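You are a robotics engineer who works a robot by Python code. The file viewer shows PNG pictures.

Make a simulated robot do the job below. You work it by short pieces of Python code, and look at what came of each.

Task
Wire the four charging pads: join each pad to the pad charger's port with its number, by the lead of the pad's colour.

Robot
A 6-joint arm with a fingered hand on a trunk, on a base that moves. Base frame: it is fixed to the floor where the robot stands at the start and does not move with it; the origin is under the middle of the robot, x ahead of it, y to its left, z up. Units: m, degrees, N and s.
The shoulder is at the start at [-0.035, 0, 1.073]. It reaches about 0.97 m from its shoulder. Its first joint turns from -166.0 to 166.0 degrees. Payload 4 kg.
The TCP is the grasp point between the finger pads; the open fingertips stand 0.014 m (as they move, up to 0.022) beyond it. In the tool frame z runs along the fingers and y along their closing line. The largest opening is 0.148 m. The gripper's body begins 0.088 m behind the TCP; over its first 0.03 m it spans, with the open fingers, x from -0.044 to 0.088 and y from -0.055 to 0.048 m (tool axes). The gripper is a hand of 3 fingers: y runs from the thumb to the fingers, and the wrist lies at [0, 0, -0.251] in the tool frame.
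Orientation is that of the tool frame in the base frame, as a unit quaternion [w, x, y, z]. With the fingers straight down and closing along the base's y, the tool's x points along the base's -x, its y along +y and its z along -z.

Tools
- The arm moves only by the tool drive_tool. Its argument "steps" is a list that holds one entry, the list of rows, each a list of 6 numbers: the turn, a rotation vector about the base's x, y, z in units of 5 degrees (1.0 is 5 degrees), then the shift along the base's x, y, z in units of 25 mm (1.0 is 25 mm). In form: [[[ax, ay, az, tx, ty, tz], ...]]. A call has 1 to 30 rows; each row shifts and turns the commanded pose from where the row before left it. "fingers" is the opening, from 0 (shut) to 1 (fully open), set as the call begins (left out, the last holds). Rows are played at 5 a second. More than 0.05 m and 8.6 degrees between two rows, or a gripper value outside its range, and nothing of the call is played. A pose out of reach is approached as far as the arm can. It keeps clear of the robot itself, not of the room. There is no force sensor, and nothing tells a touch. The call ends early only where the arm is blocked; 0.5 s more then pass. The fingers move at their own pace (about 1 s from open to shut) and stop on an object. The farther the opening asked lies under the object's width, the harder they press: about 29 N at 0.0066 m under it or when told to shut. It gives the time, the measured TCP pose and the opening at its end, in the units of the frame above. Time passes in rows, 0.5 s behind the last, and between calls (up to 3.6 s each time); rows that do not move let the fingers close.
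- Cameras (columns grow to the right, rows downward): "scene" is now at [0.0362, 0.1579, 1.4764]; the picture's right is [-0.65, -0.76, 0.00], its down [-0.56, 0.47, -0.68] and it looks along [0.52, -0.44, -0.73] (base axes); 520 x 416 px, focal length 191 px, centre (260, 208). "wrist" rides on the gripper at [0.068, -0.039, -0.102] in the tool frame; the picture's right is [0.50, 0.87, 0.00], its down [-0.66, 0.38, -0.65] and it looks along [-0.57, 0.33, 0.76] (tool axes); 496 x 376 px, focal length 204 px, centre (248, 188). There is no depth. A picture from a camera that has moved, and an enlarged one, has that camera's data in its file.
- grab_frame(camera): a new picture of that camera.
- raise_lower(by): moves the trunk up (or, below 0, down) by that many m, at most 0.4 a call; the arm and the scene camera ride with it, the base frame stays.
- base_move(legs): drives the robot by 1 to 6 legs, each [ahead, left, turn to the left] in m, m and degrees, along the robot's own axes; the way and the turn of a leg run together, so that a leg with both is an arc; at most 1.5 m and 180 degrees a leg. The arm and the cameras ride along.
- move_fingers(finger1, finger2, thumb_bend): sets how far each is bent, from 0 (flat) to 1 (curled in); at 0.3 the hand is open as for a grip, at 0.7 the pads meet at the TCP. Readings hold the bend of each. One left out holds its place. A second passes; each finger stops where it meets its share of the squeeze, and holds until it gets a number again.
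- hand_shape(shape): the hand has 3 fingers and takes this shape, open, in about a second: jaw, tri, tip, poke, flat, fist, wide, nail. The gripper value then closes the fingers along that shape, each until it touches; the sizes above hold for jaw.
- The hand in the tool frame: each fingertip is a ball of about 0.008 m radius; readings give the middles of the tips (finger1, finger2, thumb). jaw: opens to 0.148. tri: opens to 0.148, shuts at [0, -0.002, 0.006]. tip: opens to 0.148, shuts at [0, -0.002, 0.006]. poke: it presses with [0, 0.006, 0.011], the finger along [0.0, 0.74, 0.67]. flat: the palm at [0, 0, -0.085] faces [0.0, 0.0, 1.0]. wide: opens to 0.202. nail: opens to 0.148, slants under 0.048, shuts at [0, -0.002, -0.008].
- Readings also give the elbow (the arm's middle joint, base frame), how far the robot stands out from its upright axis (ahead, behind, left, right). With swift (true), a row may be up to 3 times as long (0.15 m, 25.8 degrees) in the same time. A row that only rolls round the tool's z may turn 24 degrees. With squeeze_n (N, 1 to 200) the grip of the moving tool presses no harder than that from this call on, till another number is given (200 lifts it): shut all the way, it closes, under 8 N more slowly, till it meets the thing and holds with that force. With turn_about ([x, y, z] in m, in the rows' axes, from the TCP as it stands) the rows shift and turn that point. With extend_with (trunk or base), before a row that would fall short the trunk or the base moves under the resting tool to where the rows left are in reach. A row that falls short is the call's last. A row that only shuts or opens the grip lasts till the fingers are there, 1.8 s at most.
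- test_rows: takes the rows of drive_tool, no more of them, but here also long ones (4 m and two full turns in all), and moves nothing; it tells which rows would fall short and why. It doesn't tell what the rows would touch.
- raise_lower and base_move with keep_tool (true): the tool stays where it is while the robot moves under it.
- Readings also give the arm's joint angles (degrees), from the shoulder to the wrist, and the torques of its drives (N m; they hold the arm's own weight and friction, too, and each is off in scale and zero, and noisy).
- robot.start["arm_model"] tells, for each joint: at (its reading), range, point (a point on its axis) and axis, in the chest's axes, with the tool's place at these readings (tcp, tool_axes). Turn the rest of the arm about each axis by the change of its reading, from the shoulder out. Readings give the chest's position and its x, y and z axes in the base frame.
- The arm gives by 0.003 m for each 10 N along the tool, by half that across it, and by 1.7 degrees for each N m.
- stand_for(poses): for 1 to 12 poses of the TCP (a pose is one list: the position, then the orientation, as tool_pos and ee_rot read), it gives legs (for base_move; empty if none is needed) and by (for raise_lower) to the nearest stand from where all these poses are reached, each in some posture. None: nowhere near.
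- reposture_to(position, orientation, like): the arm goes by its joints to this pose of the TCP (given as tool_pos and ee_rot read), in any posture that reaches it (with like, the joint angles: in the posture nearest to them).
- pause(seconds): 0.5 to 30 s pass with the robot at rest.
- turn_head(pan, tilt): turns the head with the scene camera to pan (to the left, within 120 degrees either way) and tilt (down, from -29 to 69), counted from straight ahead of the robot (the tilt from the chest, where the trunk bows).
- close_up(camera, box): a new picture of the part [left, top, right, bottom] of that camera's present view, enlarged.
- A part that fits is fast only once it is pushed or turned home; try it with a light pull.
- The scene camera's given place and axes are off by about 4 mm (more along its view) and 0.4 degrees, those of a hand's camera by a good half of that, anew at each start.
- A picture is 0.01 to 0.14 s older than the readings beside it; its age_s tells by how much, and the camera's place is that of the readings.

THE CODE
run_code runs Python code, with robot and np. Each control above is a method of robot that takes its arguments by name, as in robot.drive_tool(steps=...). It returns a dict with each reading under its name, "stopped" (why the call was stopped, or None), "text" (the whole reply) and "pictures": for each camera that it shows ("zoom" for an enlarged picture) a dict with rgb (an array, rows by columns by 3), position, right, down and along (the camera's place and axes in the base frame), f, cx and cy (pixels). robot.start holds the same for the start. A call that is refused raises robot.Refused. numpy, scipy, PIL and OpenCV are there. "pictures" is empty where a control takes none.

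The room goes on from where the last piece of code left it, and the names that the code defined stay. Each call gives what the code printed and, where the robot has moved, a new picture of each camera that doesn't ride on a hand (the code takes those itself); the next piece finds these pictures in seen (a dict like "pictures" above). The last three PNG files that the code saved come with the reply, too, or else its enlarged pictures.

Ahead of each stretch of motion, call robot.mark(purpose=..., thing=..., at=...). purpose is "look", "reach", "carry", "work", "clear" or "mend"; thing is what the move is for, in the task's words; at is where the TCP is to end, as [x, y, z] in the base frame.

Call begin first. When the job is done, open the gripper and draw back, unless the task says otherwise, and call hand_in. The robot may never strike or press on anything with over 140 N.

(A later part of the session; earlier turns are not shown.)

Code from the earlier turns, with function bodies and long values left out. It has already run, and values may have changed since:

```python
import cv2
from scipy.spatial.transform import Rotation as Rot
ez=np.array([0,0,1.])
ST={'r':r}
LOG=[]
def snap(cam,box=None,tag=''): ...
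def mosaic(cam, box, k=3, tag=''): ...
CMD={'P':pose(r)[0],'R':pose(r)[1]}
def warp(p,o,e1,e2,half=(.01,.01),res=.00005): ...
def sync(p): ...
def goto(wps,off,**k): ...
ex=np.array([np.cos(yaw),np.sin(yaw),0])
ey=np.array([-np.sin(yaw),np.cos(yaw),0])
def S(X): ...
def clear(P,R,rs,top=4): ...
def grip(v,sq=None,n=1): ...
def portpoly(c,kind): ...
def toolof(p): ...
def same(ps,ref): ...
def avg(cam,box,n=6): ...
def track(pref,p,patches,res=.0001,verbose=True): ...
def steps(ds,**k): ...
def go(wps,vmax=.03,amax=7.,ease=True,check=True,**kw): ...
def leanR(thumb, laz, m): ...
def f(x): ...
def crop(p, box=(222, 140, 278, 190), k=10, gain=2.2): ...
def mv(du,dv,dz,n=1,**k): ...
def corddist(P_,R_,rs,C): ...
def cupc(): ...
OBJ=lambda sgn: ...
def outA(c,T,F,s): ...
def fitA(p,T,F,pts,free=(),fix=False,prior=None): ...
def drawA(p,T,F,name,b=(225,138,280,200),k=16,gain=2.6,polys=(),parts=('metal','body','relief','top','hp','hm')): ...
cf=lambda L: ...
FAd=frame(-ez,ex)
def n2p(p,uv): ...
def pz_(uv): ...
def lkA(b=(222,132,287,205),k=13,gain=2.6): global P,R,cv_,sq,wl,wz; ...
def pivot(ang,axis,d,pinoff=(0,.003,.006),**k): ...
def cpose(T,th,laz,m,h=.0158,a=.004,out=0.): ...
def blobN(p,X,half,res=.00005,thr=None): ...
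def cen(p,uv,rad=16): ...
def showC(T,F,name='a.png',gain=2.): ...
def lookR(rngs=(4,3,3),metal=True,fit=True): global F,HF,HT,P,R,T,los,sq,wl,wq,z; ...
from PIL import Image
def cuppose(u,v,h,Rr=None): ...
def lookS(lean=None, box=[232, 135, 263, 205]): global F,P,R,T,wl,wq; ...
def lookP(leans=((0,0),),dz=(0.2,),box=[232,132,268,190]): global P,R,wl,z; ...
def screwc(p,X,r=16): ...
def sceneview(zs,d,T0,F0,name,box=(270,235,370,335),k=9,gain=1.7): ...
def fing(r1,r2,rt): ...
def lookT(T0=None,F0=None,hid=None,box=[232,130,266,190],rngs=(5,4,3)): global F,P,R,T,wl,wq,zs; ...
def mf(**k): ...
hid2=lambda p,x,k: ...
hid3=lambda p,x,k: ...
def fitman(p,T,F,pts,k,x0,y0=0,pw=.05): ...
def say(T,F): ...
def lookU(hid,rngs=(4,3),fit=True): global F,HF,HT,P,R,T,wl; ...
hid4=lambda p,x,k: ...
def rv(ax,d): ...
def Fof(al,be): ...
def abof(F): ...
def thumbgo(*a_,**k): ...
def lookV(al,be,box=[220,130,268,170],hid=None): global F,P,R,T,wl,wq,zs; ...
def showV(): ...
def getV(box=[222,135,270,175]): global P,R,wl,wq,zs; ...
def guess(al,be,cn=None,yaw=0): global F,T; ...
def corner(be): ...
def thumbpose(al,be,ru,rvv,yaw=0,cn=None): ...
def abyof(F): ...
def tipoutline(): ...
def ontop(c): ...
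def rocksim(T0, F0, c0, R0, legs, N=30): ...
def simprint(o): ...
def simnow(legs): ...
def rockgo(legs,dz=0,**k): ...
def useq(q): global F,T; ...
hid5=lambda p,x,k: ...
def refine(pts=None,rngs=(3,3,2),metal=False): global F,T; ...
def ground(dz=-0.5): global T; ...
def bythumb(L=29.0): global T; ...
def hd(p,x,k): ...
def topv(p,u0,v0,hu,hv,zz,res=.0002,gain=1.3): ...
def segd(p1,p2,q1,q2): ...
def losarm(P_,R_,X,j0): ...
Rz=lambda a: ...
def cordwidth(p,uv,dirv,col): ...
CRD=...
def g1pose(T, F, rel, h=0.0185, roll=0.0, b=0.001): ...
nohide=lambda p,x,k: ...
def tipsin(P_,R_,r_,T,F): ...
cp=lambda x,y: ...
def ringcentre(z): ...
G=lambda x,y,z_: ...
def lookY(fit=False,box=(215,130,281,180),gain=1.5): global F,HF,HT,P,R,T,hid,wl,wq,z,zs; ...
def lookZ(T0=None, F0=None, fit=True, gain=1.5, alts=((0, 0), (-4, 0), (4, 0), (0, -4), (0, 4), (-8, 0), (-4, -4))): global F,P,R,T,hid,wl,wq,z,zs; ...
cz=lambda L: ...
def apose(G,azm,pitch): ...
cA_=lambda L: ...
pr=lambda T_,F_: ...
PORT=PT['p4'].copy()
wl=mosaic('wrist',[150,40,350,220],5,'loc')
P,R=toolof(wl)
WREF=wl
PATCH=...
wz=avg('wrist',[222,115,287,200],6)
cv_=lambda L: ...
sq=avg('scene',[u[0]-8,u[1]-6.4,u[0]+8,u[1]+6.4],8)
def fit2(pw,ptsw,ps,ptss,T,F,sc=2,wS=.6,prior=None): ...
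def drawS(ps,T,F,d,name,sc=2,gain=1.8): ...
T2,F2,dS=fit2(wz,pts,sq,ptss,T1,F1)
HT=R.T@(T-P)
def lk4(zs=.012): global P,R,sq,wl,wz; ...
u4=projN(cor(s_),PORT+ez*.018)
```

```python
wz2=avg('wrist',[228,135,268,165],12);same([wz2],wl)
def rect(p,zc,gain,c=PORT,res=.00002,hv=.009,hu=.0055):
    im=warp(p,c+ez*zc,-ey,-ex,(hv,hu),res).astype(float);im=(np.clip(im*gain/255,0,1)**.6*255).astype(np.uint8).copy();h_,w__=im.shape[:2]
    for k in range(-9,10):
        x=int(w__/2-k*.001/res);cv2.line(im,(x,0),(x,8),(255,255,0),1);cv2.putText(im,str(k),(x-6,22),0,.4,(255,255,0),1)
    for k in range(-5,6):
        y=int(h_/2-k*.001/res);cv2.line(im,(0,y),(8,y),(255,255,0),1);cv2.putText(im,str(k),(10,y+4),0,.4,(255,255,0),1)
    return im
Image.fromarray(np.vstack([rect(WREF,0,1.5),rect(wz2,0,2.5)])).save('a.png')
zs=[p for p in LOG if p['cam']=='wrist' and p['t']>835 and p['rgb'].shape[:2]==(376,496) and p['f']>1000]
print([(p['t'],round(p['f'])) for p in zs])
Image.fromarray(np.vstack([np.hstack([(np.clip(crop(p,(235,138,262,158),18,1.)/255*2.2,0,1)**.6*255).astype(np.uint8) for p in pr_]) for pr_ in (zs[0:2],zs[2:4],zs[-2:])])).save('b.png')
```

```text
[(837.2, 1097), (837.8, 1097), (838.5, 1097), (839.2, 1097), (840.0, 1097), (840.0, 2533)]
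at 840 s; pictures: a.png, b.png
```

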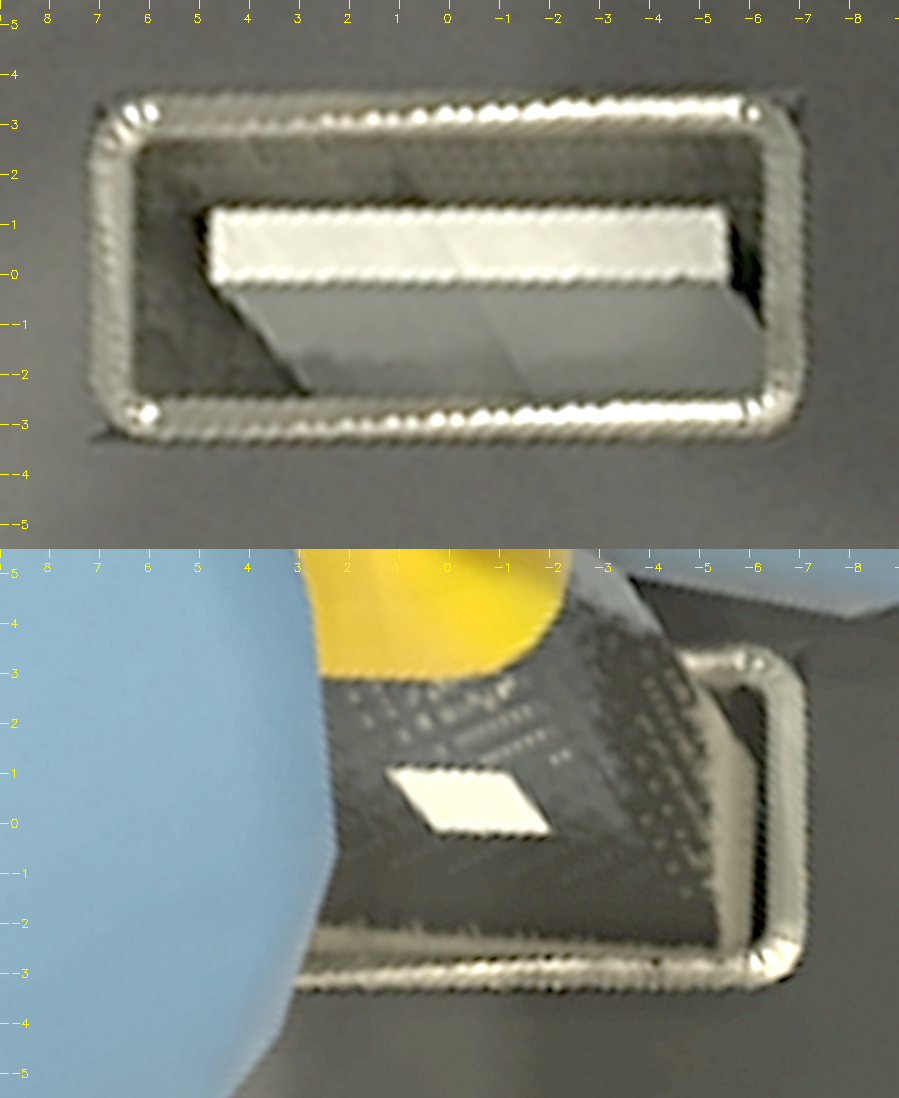

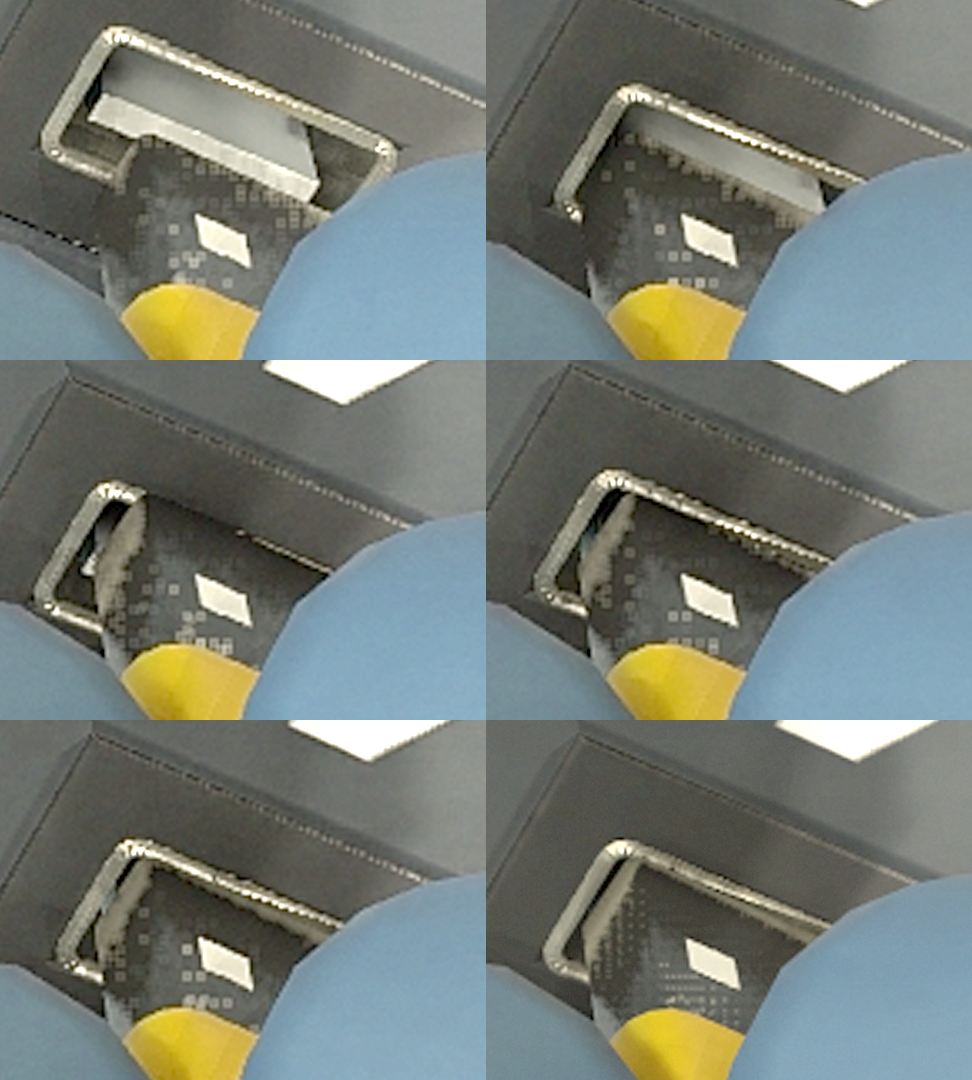

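```python
Q=Rot.from_rotvec(ez*np.radians(1.2)).as_matrix();arm=CMD['R']@HT
P1=CMD['P']+ez*.0009;P2=P1+arm-Q@arm+ex*.00075+ez*.0002
go([(P1,CMD['R']),(P2,Q@CMD['R'])],vmax=.0009,ease=False)
def lk5():
    global wz2
    r_=lk4();wz2=avg('wrist',[228,135,268,165],10);same([wz2],wl);Image.fromarray(np.vstack([rect(WREF,0,1.5)[100:],rect(wz2,0,2.5)])).save('c.png');return r_
T_,F_=lk5()
```

```text
rows 2 t 840.8 pos [ 0.6485 -0.3346  0.8671] err mm [ 2.  -1.9 -1.3] deg [ 0.17  0.19 -0.56] j [28.3, 42.3, 0.0, 73.1, 13.7, 60.0, -118.3] tq [2.07, -21.69, 0.08, -6.85, 0.06, -0.11, -0.03] bend [0.69, 0.7, 0.69] tips [[0.0099, 0.005, 0.0047], [-0.0078, 0.0033, 0.0048], [0.0003, -0.0084, 0.0047]]
located by ['4', '3', 's1', 's2'] shift mm [-0.14 -0.27  0.33] [-0.03 -0.01  0.06] res [-0.    0.04  0.03 -0.05 -0.03  0.02  0.01 -0.01]
located by ['4', '3', 's1', 's2'] shift mm [-0.14 -0.27  0.33] [-0.03 -0.01  0.05] res [-0.    0.04  0.02 -0.05 -0.02  0.02  0.   -0.01]
[('4', 0.99), ('3', 0.77), ('s1', 0.97), ('s2', 0.97), ('ys', 0.07, 'no')]
tip-port if the grip is unchanged [ 0.66  0.05 -0.74] [[-0.018, 1.0, -0.006], [1.0, 0.018, 0.002], [0.002, -0.006, -1.0]] tq [-21.69, -6.85]
at 841 s; pictures: scene, a.png, b.png, c.png
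```

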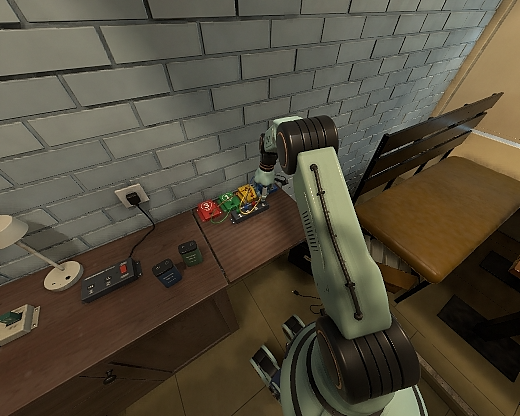

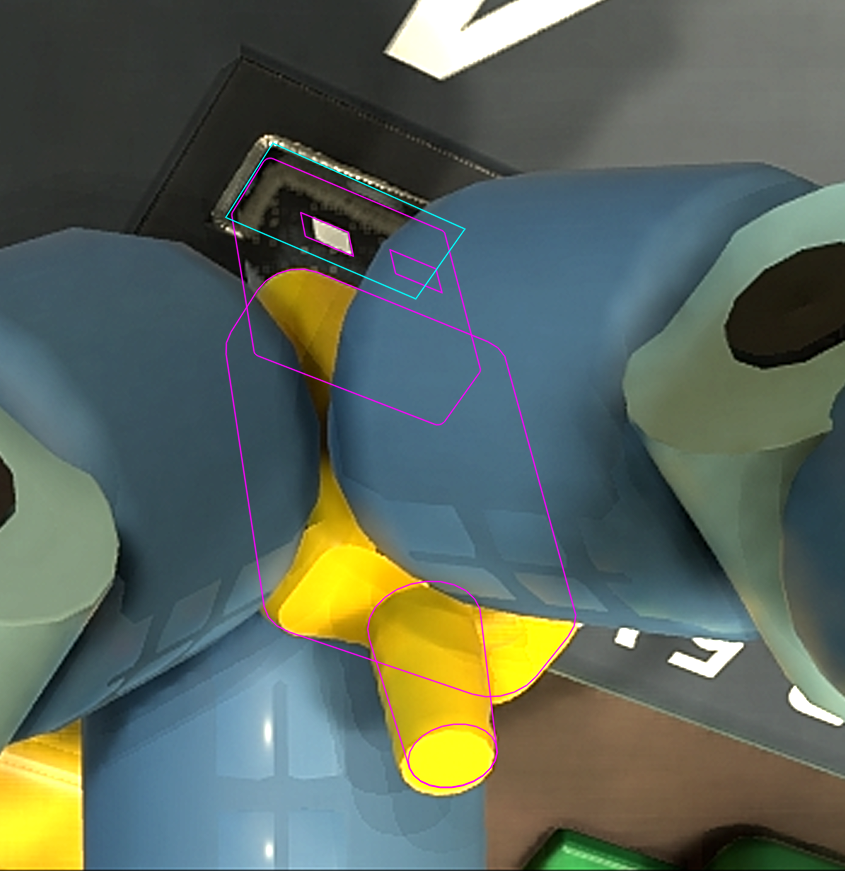

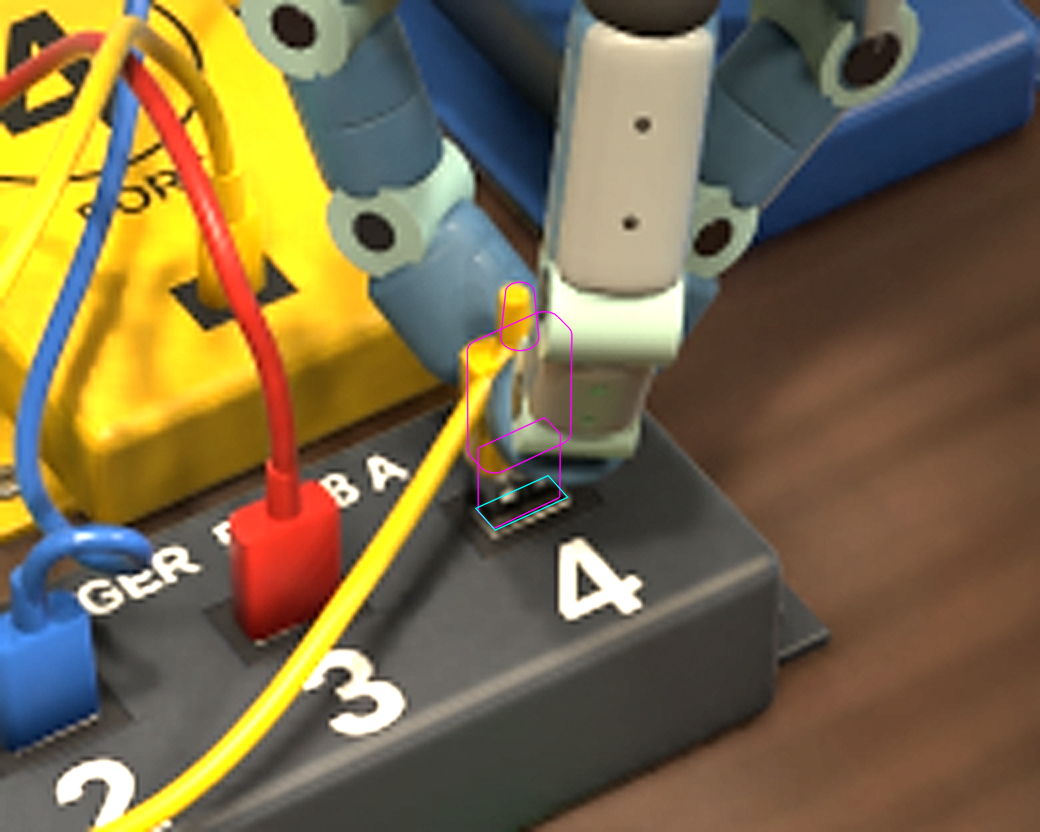

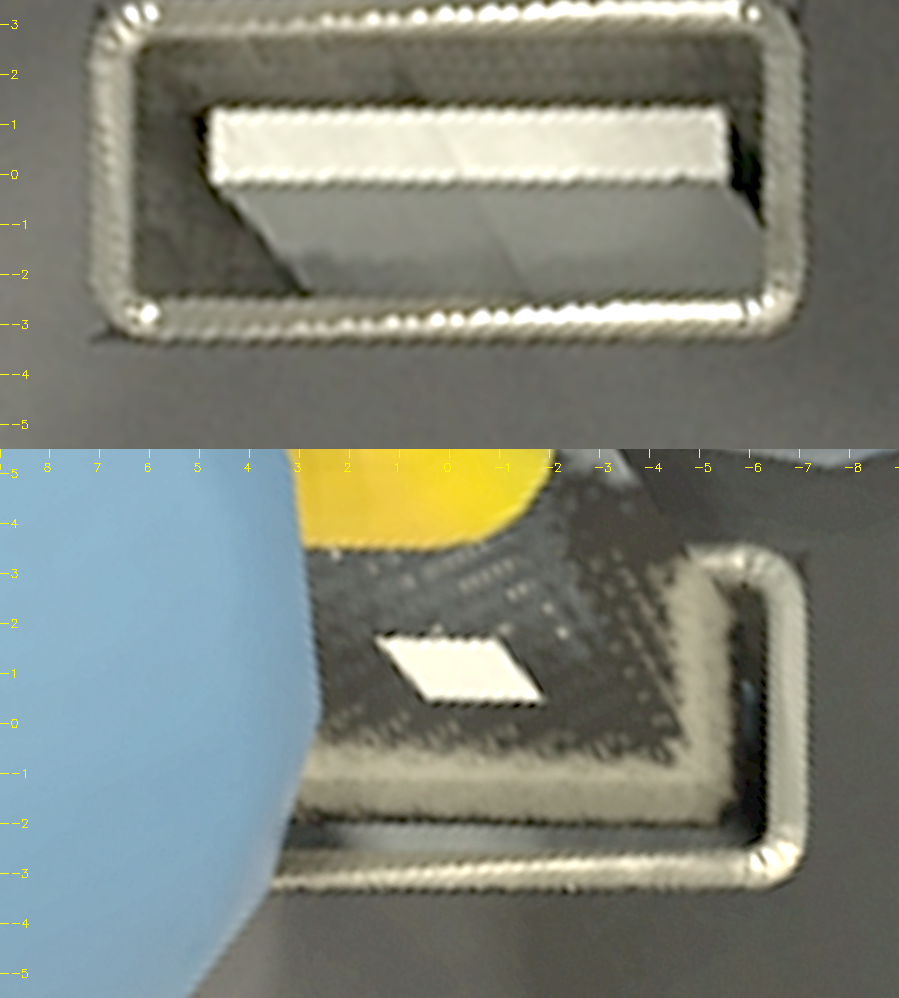

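```python
mv(-.2,0,-2.5,3)
T_,F_=lk5()
```

```text
None t 841.6 [0.6466, -0.3345, 0.8661] tq [2.4, -20.64, 0.05, -6.47, 0.07, -0.11, -0.05] tips [[0.0099, 0.005, 0.0047], [-0.0078, 0.0033, 0.0048], [0.0003, -0.0084, 0.0047]]
located by ['4', '3', 's1', 's2'] shift mm [-1.25 -0.08  0.93] [-0.04 -0.02  0.1 ] res [ 0.    0.03  0.04 -0.07 -0.04  0.02  0.01  0.02]
located by ['4', '3', 's1', 's2'] shift mm [-1.24 -0.08  0.93] [-0.03 -0.02  0.09] res [ 0.    0.02  0.04 -0.06 -0.04  0.02  0.    0.01]
[('4', 0.99), ('3', 0.7), ('s1', 0.95), ('s2', 0.96), ('ys', 0.08, 'no')]
tip-port if the grip is unchanged [ 0.17 -0.83 -2.32] [[-0.018, 1.0, -0.005], [1.0, 0.018, 0.002], [0.002, -0.005, -1.0]] tq [-20.64, -6.47]
at 842 s; pictures: scene, a.png, b.png, c.png
```

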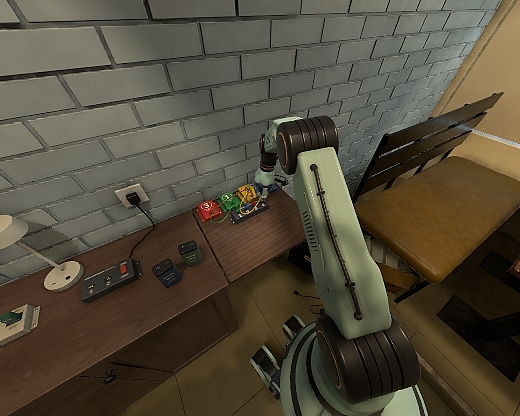

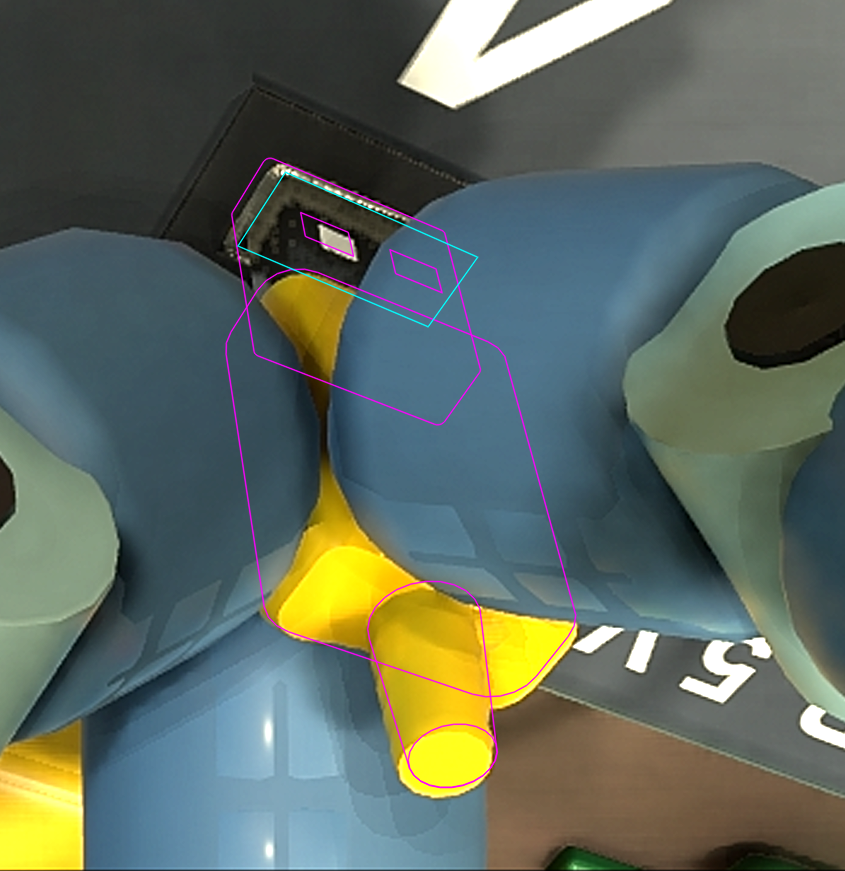

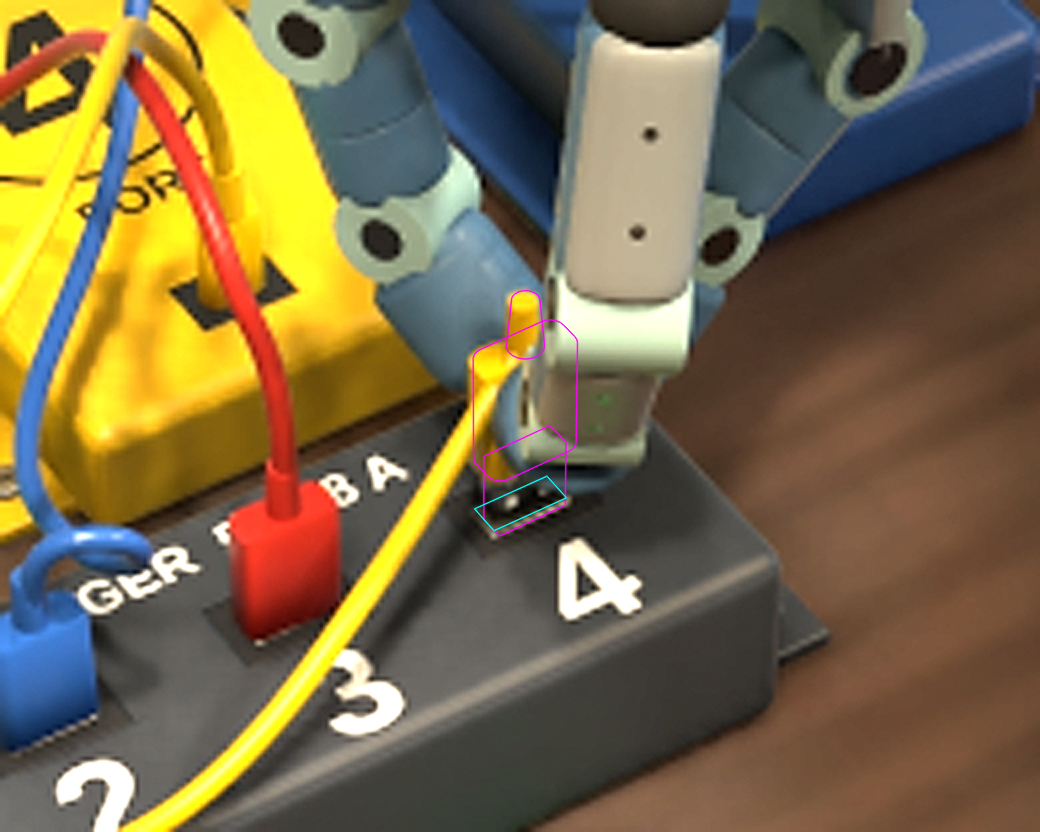

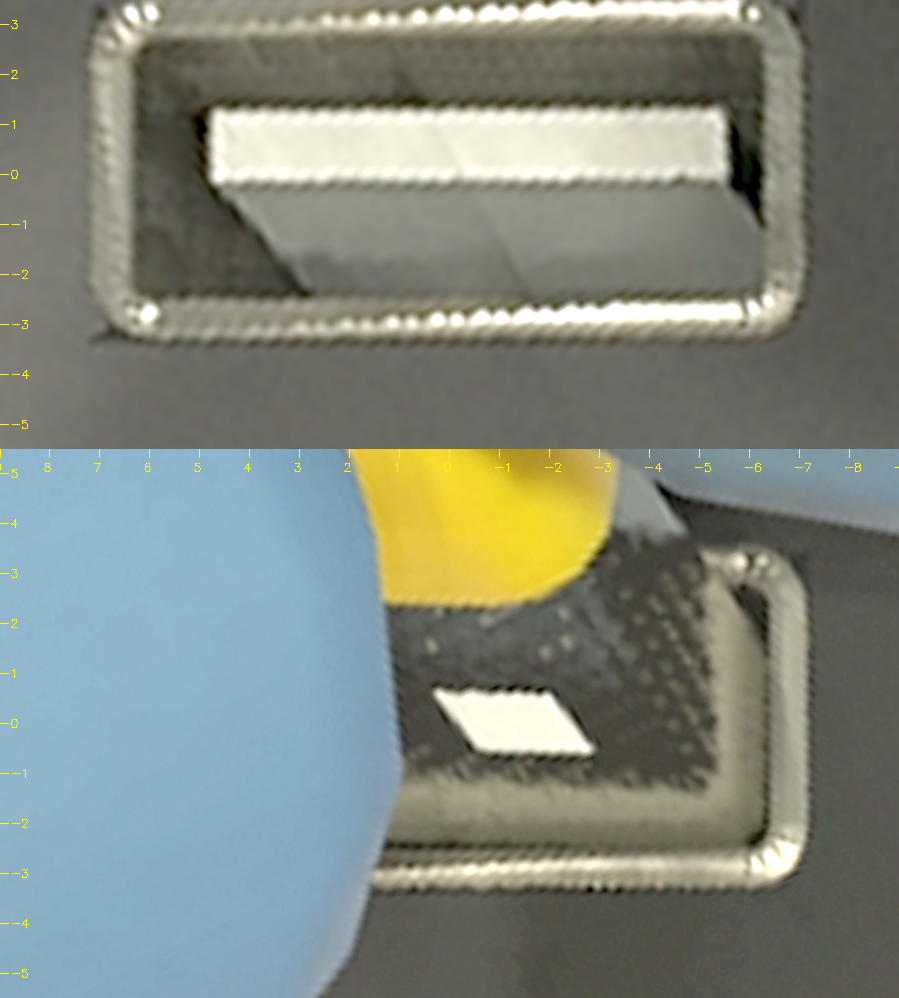

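```python
mv(0.1,.8,-2.5,3)
T_,F_=lk5()
```

```text
None t 842.5 [0.648, -0.3338, 0.8644] tq [2.11, -19.23, 0.21, -5.6, 0.13, -0.18, -0.06] tips [[0.0099, 0.005, 0.0047], [-0.0078, 0.0033, 0.0048], [0.0003, -0.0084, 0.0047]]
located by ['4', '3', 's1', 's2'] shift mm [0.42 1.   0.43] [-0.01 -0.04  0.08] res [-0.01  0.    0.03 -0.04 -0.04  0.02  0.03  0.02]
located by ['4', '3', 's1', 's2'] shift mm [0.43 0.99 0.41] [-0.01 -0.04  0.08] res [-0.02 -0.    0.03 -0.04 -0.02  0.02  0.02  0.02]
[('4', 0.98), ('3', 0.73), ('s1', 0.96), ('s2', 0.96), ('ys', 0.04, 'no')]
tip-port if the grip is unchanged [ 1.05  0.36 -4.01] [[-0.018, 1.0, -0.006], [1.0, 0.018, -0.0], [0.0, -0.006, -1.0]] tq [-19.23, -5.6]
at 843 s; pictures: scene, a.png, b.png, c.png
```

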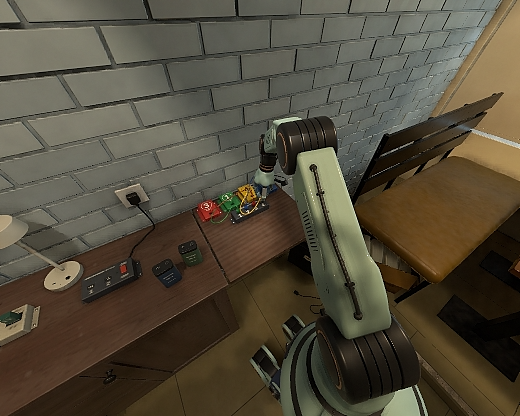

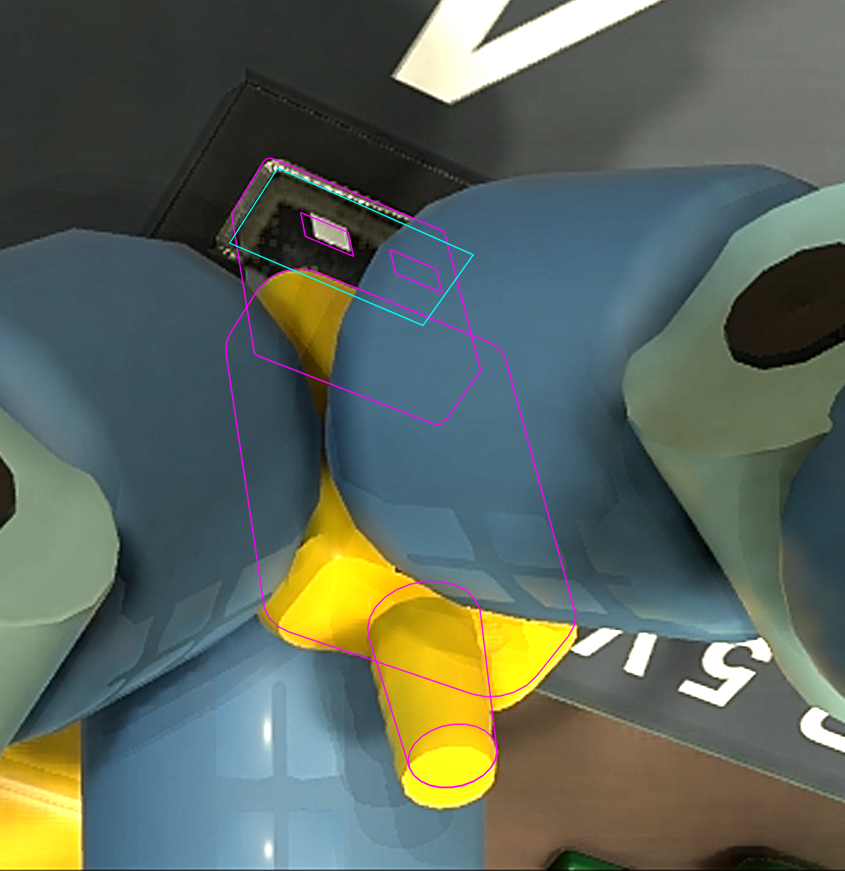

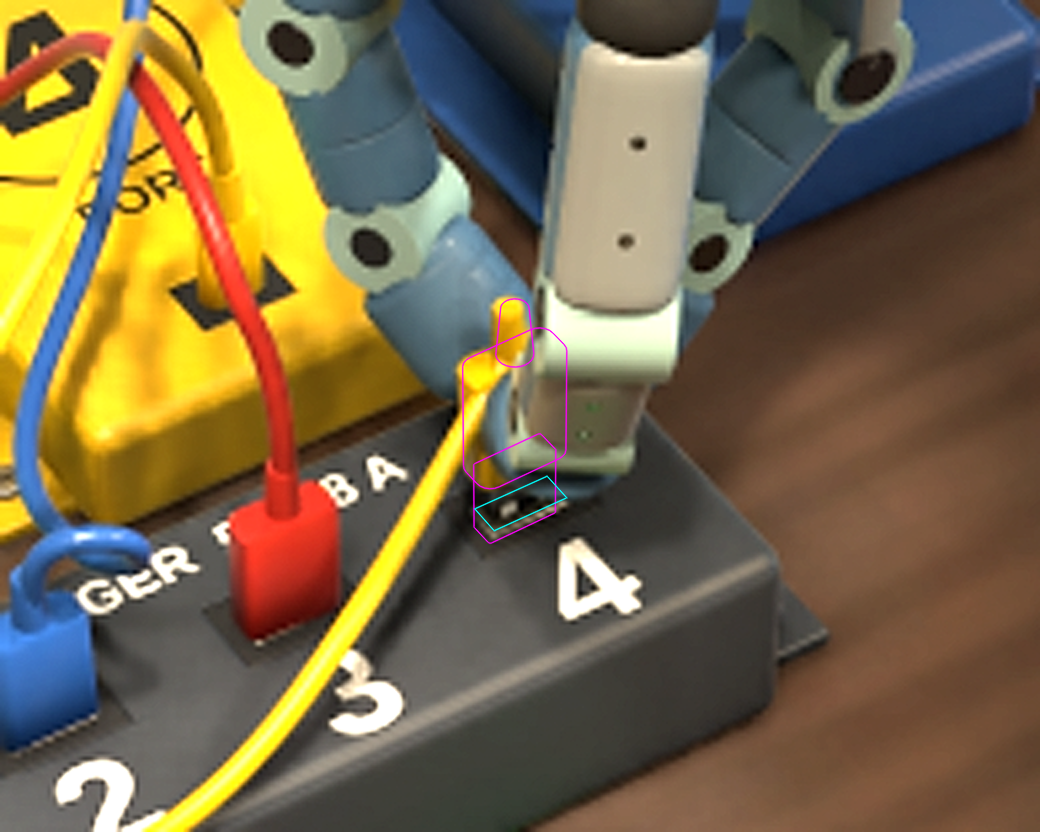

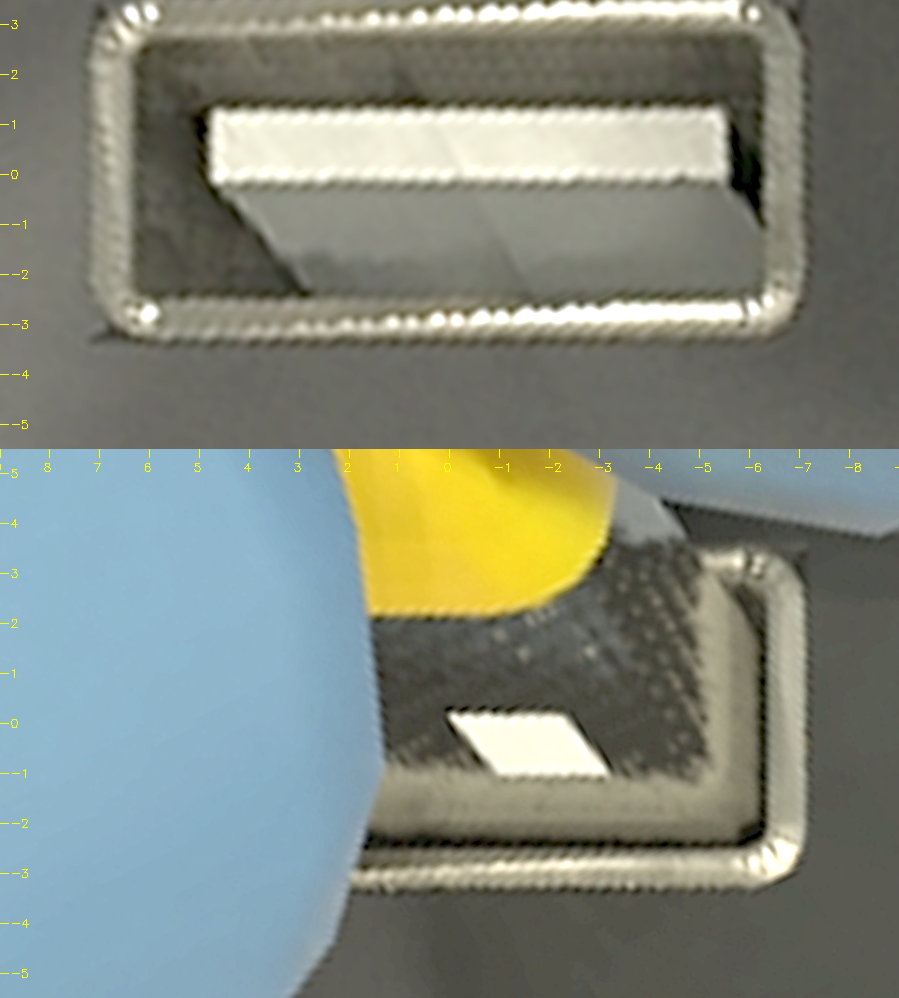

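```python
mv(-.9,-.1,-2.2,3)
T_,F_=lk5()
```

```text
None t 843.4 [0.6477, -0.3339, 0.8617] tq [2.47, -19.33, 0.24, -5.62, 0.04, 0.05, -0.07] tips [[0.0099, 0.005, 0.0047], [-0.0076, 0.0036, 0.005], [0.0004, -0.0078, 0.004]]
located by ['4', '3', 's1', 's2'] shift mm [0.07 0.35 0.64] [-0.03 -0.01  0.03] res [ 0.03  0.03 -0.   -0.04 -0.02  0.01 -0.01 -0.  ]
located by ['4', '3', 's1', 's2'] shift mm [0.1  0.34 0.62] [-0.02 -0.01  0.02] res [ 0.02  0.03  0.   -0.03 -0.02  0.01 -0.01 -0.  ]
[('4', 0.98), ('3', 0.65), ('s1', 0.97), ('s2', 0.96), ('ys', 0.17, 'no')]
tip-port if the grip is unchanged [ 0.03 -0.53 -6.15] [[-0.019, 1.0, -0.005], [1.0, 0.019, 0.002], [0.002, -0.005, -1.0]] tq [-19.33, -5.62]
at 843 s; pictures: scene, a.png, b.png, c.png
```

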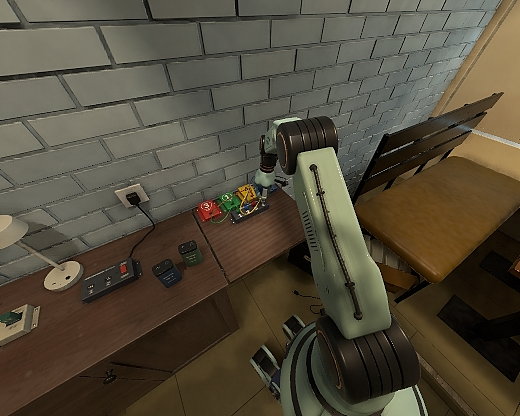

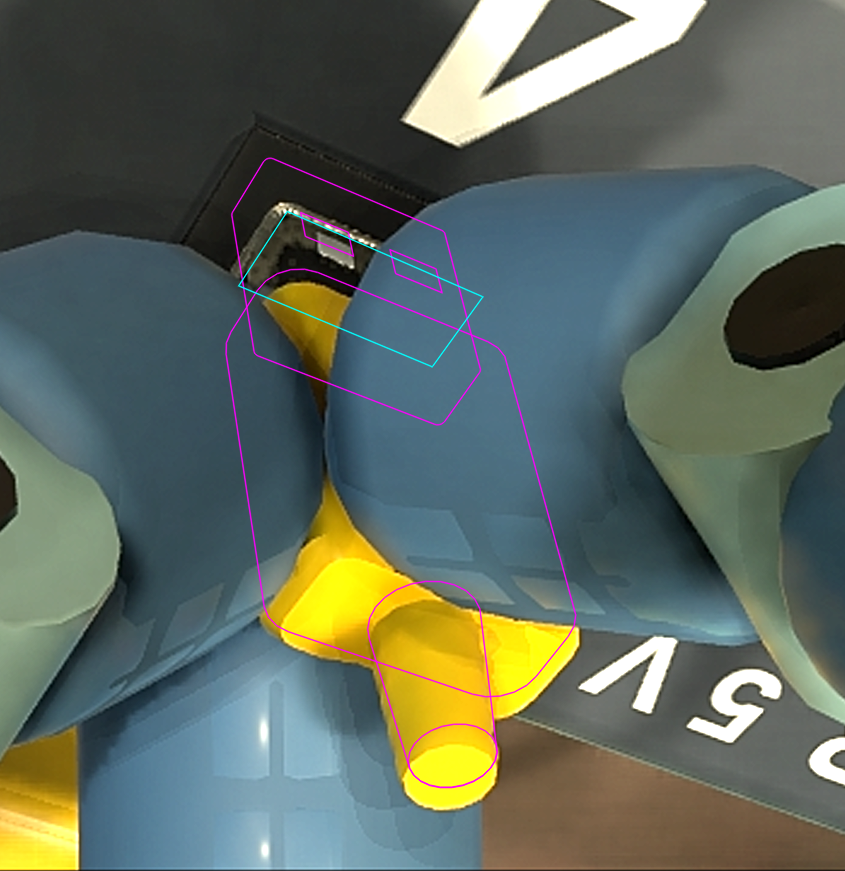

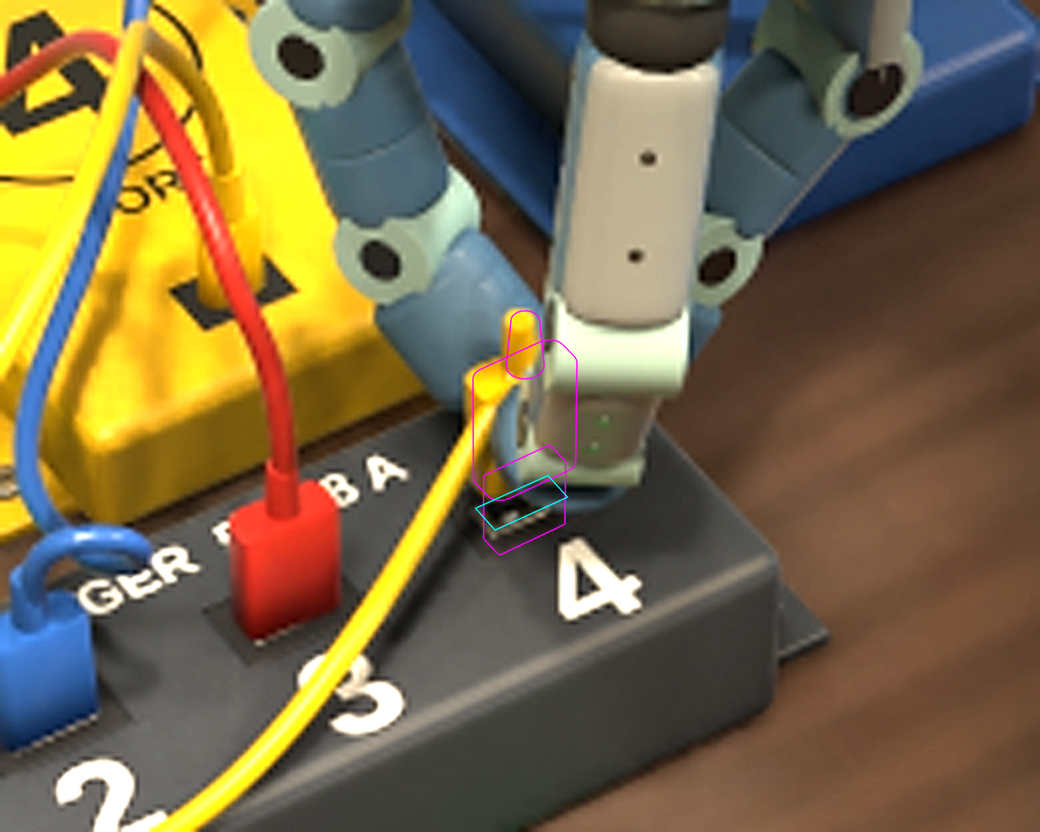

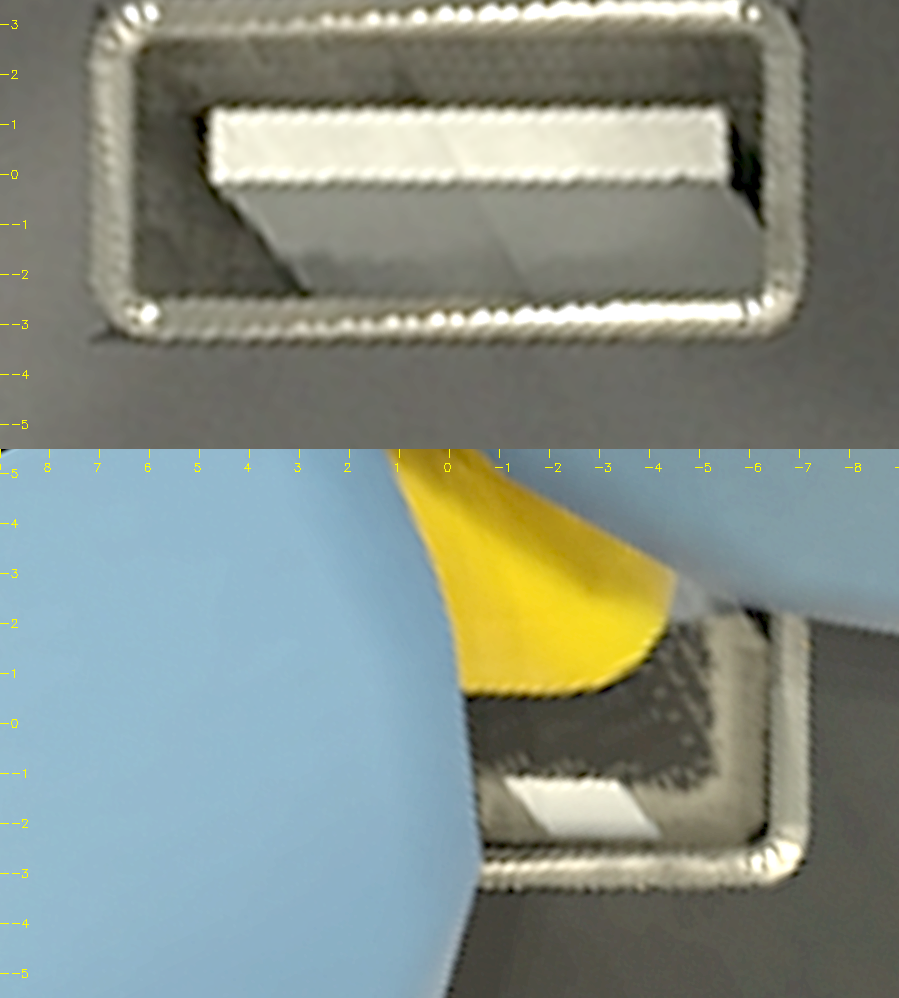

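```python
off=sync(wl);print(off[0]*1000,'tips above port',[round(S(P+R@t_-PORT)[2]*1000,1) for t_ in wl['tips']])
Rc=leanR(270,270,1.5);Pc=PORT+ez*(.0368+.0012)-Rc@[0,0,.006]
print(clear(Pc,Rc,[.018]*3,2),corddist(Pc,Rc,[.018]*3,np.array(CRD)))
robot.mark(purpose='work',thing='yellow lead, press USB-A plug home in port 4',at=[float(x) for x in PORT+ez*.033])
steps([ez*.001,ez*0],fingers=.135)
goto([(Pc,Rc)],off,vmax=.005)
def lk6(gain=1.9):
    global wz,wl,P,R,sq
    for i in range(3): snap('wrist');LOG.pop()
    wz=avg('wrist',[215,120,290,205],4);wl=mosaic('wrist',[150,40,350,260],5,'loc');same([wz],wl);track(WREF,wl,PATCH);P,R=toolof(wl);c=cupc();print('tq',ST['r']['joint torques'][1:4:2])
    drawA(wz,PORT-ez*DEP,FAd,'a.png',b=(215,120,290,205),k=11,polys=[portpoly(PORT,'A')],gain=gain,parts=('metal','body','relief','top'))
    sq=avg('scene',[u4[0]-8,u4[1]-6.4,u4[0]+8,u4[1]+6.4],8);drawS(sq,PORT-ez*DEP,FAd,dS,'b.png');return c
DEP=.0047;c_=lk6()
```

```text
[-0.2057  2.2656 -1.263 ] tips above port [np.float64(22.1), np.float64(21.5), np.float64(20.9)]
[(np.float64(22.9), 'tip1', 'rA'), (np.float64(23.0), 'tip0', 'rA')] [(np.float64(7.9), 'l1'), (np.float64(11.7), 'dj1')]
None t 844.3 [0.6476, -0.3339, 0.8615] tq [2.5, -22.24, 0.38, -6.65, 0.09, 0.0, 0.0] tips [[0.0155, 0.0089, 0.006], [-0.0159, 0.009, 0.0064], [0.0001, -0.0182, 0.0068]]
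rows 4 t 845.5 pos [ 0.6483 -0.3283  0.8788] err mm [ 3.1 -2.4 -0.4] deg [ 0.02 -0.27 -0.15] j [25.5, 38.7, 0.0, 77.3, 6.9, 55.6, -111.5] tq [1.9, -21.26, -0.02, -6.43, -0.07, -0.08, 0.01] bend [0.65, 0.64, 0.64] tips [[0.015, 0.0093, 0.0063], [-0.0159, 0.009, 0.0064], [0.0001, -0.0182, 0.0068]]
located by ['4', 's1', 's2'] shift mm [ 0.33 -0.43  0.46] [-0.02 -0.04  0.05] res [ 0.03 -0.04 -0.06  0.02  0.03  0.02]
located by ['4', 's1', 's2'] shift mm [ 0.36 -0.43  0.44] [-0.02 -0.03  0.04] res [ 0.02 -0.04 -0.05  0.01  0.03  0.03]
[('4', 0.99), ('3', 0.44, 'no'), ('s1', 0.96), ('s2', 0.94), ('ys', 0.14, 'no')]
cup centre [1.4  0.85] radius 18.03 height 36.61
tq [-21.26, -6.43]
at 846 s; pictures: scene, a.png, b.png
```

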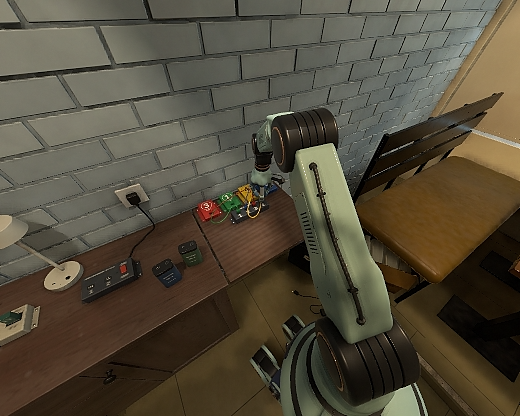

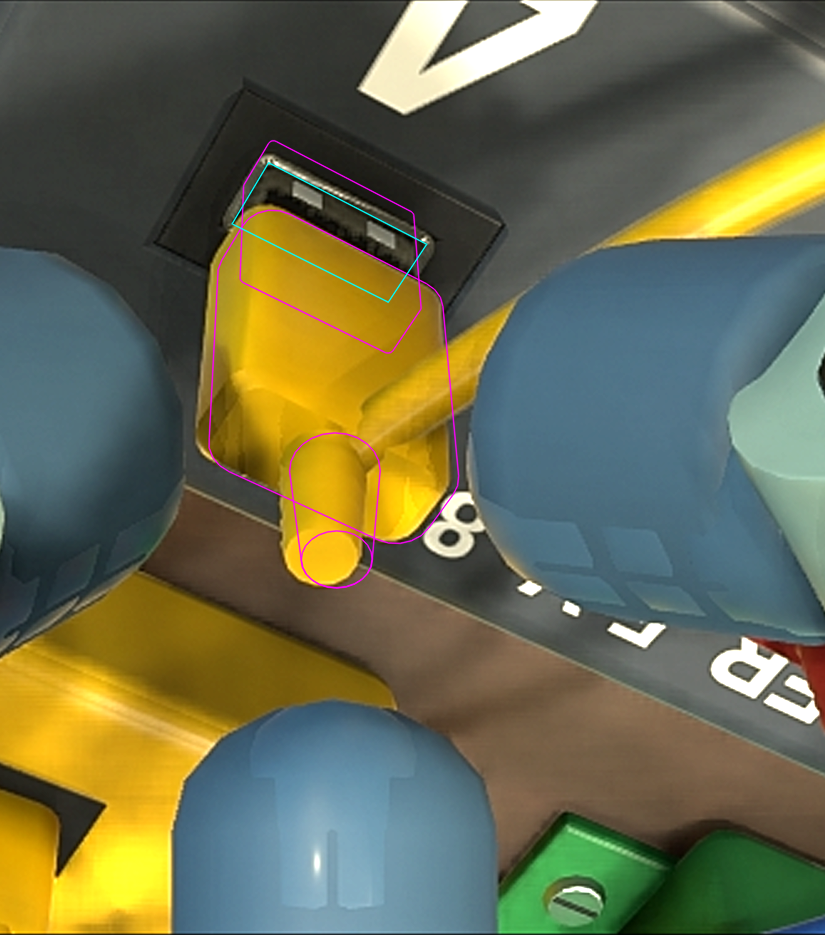

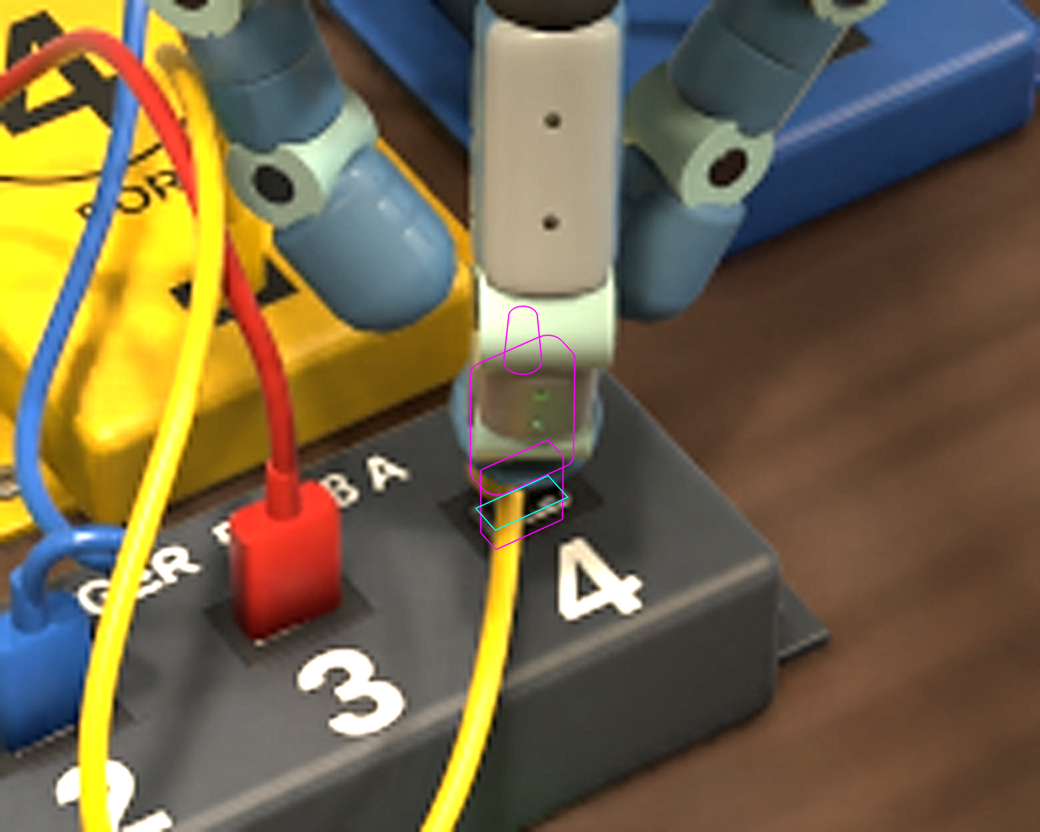

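```python
mv(-1.3,-1.0,0,2)
grip(0,14,4)
c_=lk6()
```

```text
None t 846.5 [0.6451, -0.3294, 0.8789] tq [2.33, -21.24, 0.39, -6.66, 0.03, -0.19, -0.03] tips [[0.015, 0.0093, 0.0063], [-0.0159, 0.009, 0.0064], [0.0001, -0.0182, 0.0068]]
None t 848.2 pos [0.6451, -0.3294, 0.8789] width 0.0002 bend [0.7, 0.7, 0.7] tips [[0.0057, 0.0019, 0.0054], [-0.0052, 0.0032, 0.0058], [-0.0007, -0.0057, 0.006]] tq [2.46, -21.53, -0.02, -6.47, 0.01, -0.1, -0.06]
located by ['4', '3', 's1', 's2', 'ys'] shift mm [0.53 1.47 0.3 ] [ 0.02 -0.04  0.1 ] res [-0.04  0.    0.01 -0.02  0.   -0.02 -0.   -0.    0.03  0.04]
located by ['4', '3', 's1', 's2', 'ys'] shift mm [0.52 1.46 0.3 ] [ 0.02 -0.04  0.11] res [-0.03 -0.01  0.01 -0.01 -0.01 -0.01  0.    0.    0.04  0.04]
[('4', 0.98), ('3', 0.98), ('s1', 0.97), ('s2', 0.97), ('ys', 0.93)]
cup centre [-0.89  0.1 ] radius 5.96 height 36.52
tq [-21.53, -6.47]
at 848 s; pictures: scene, a.png, b.png
```

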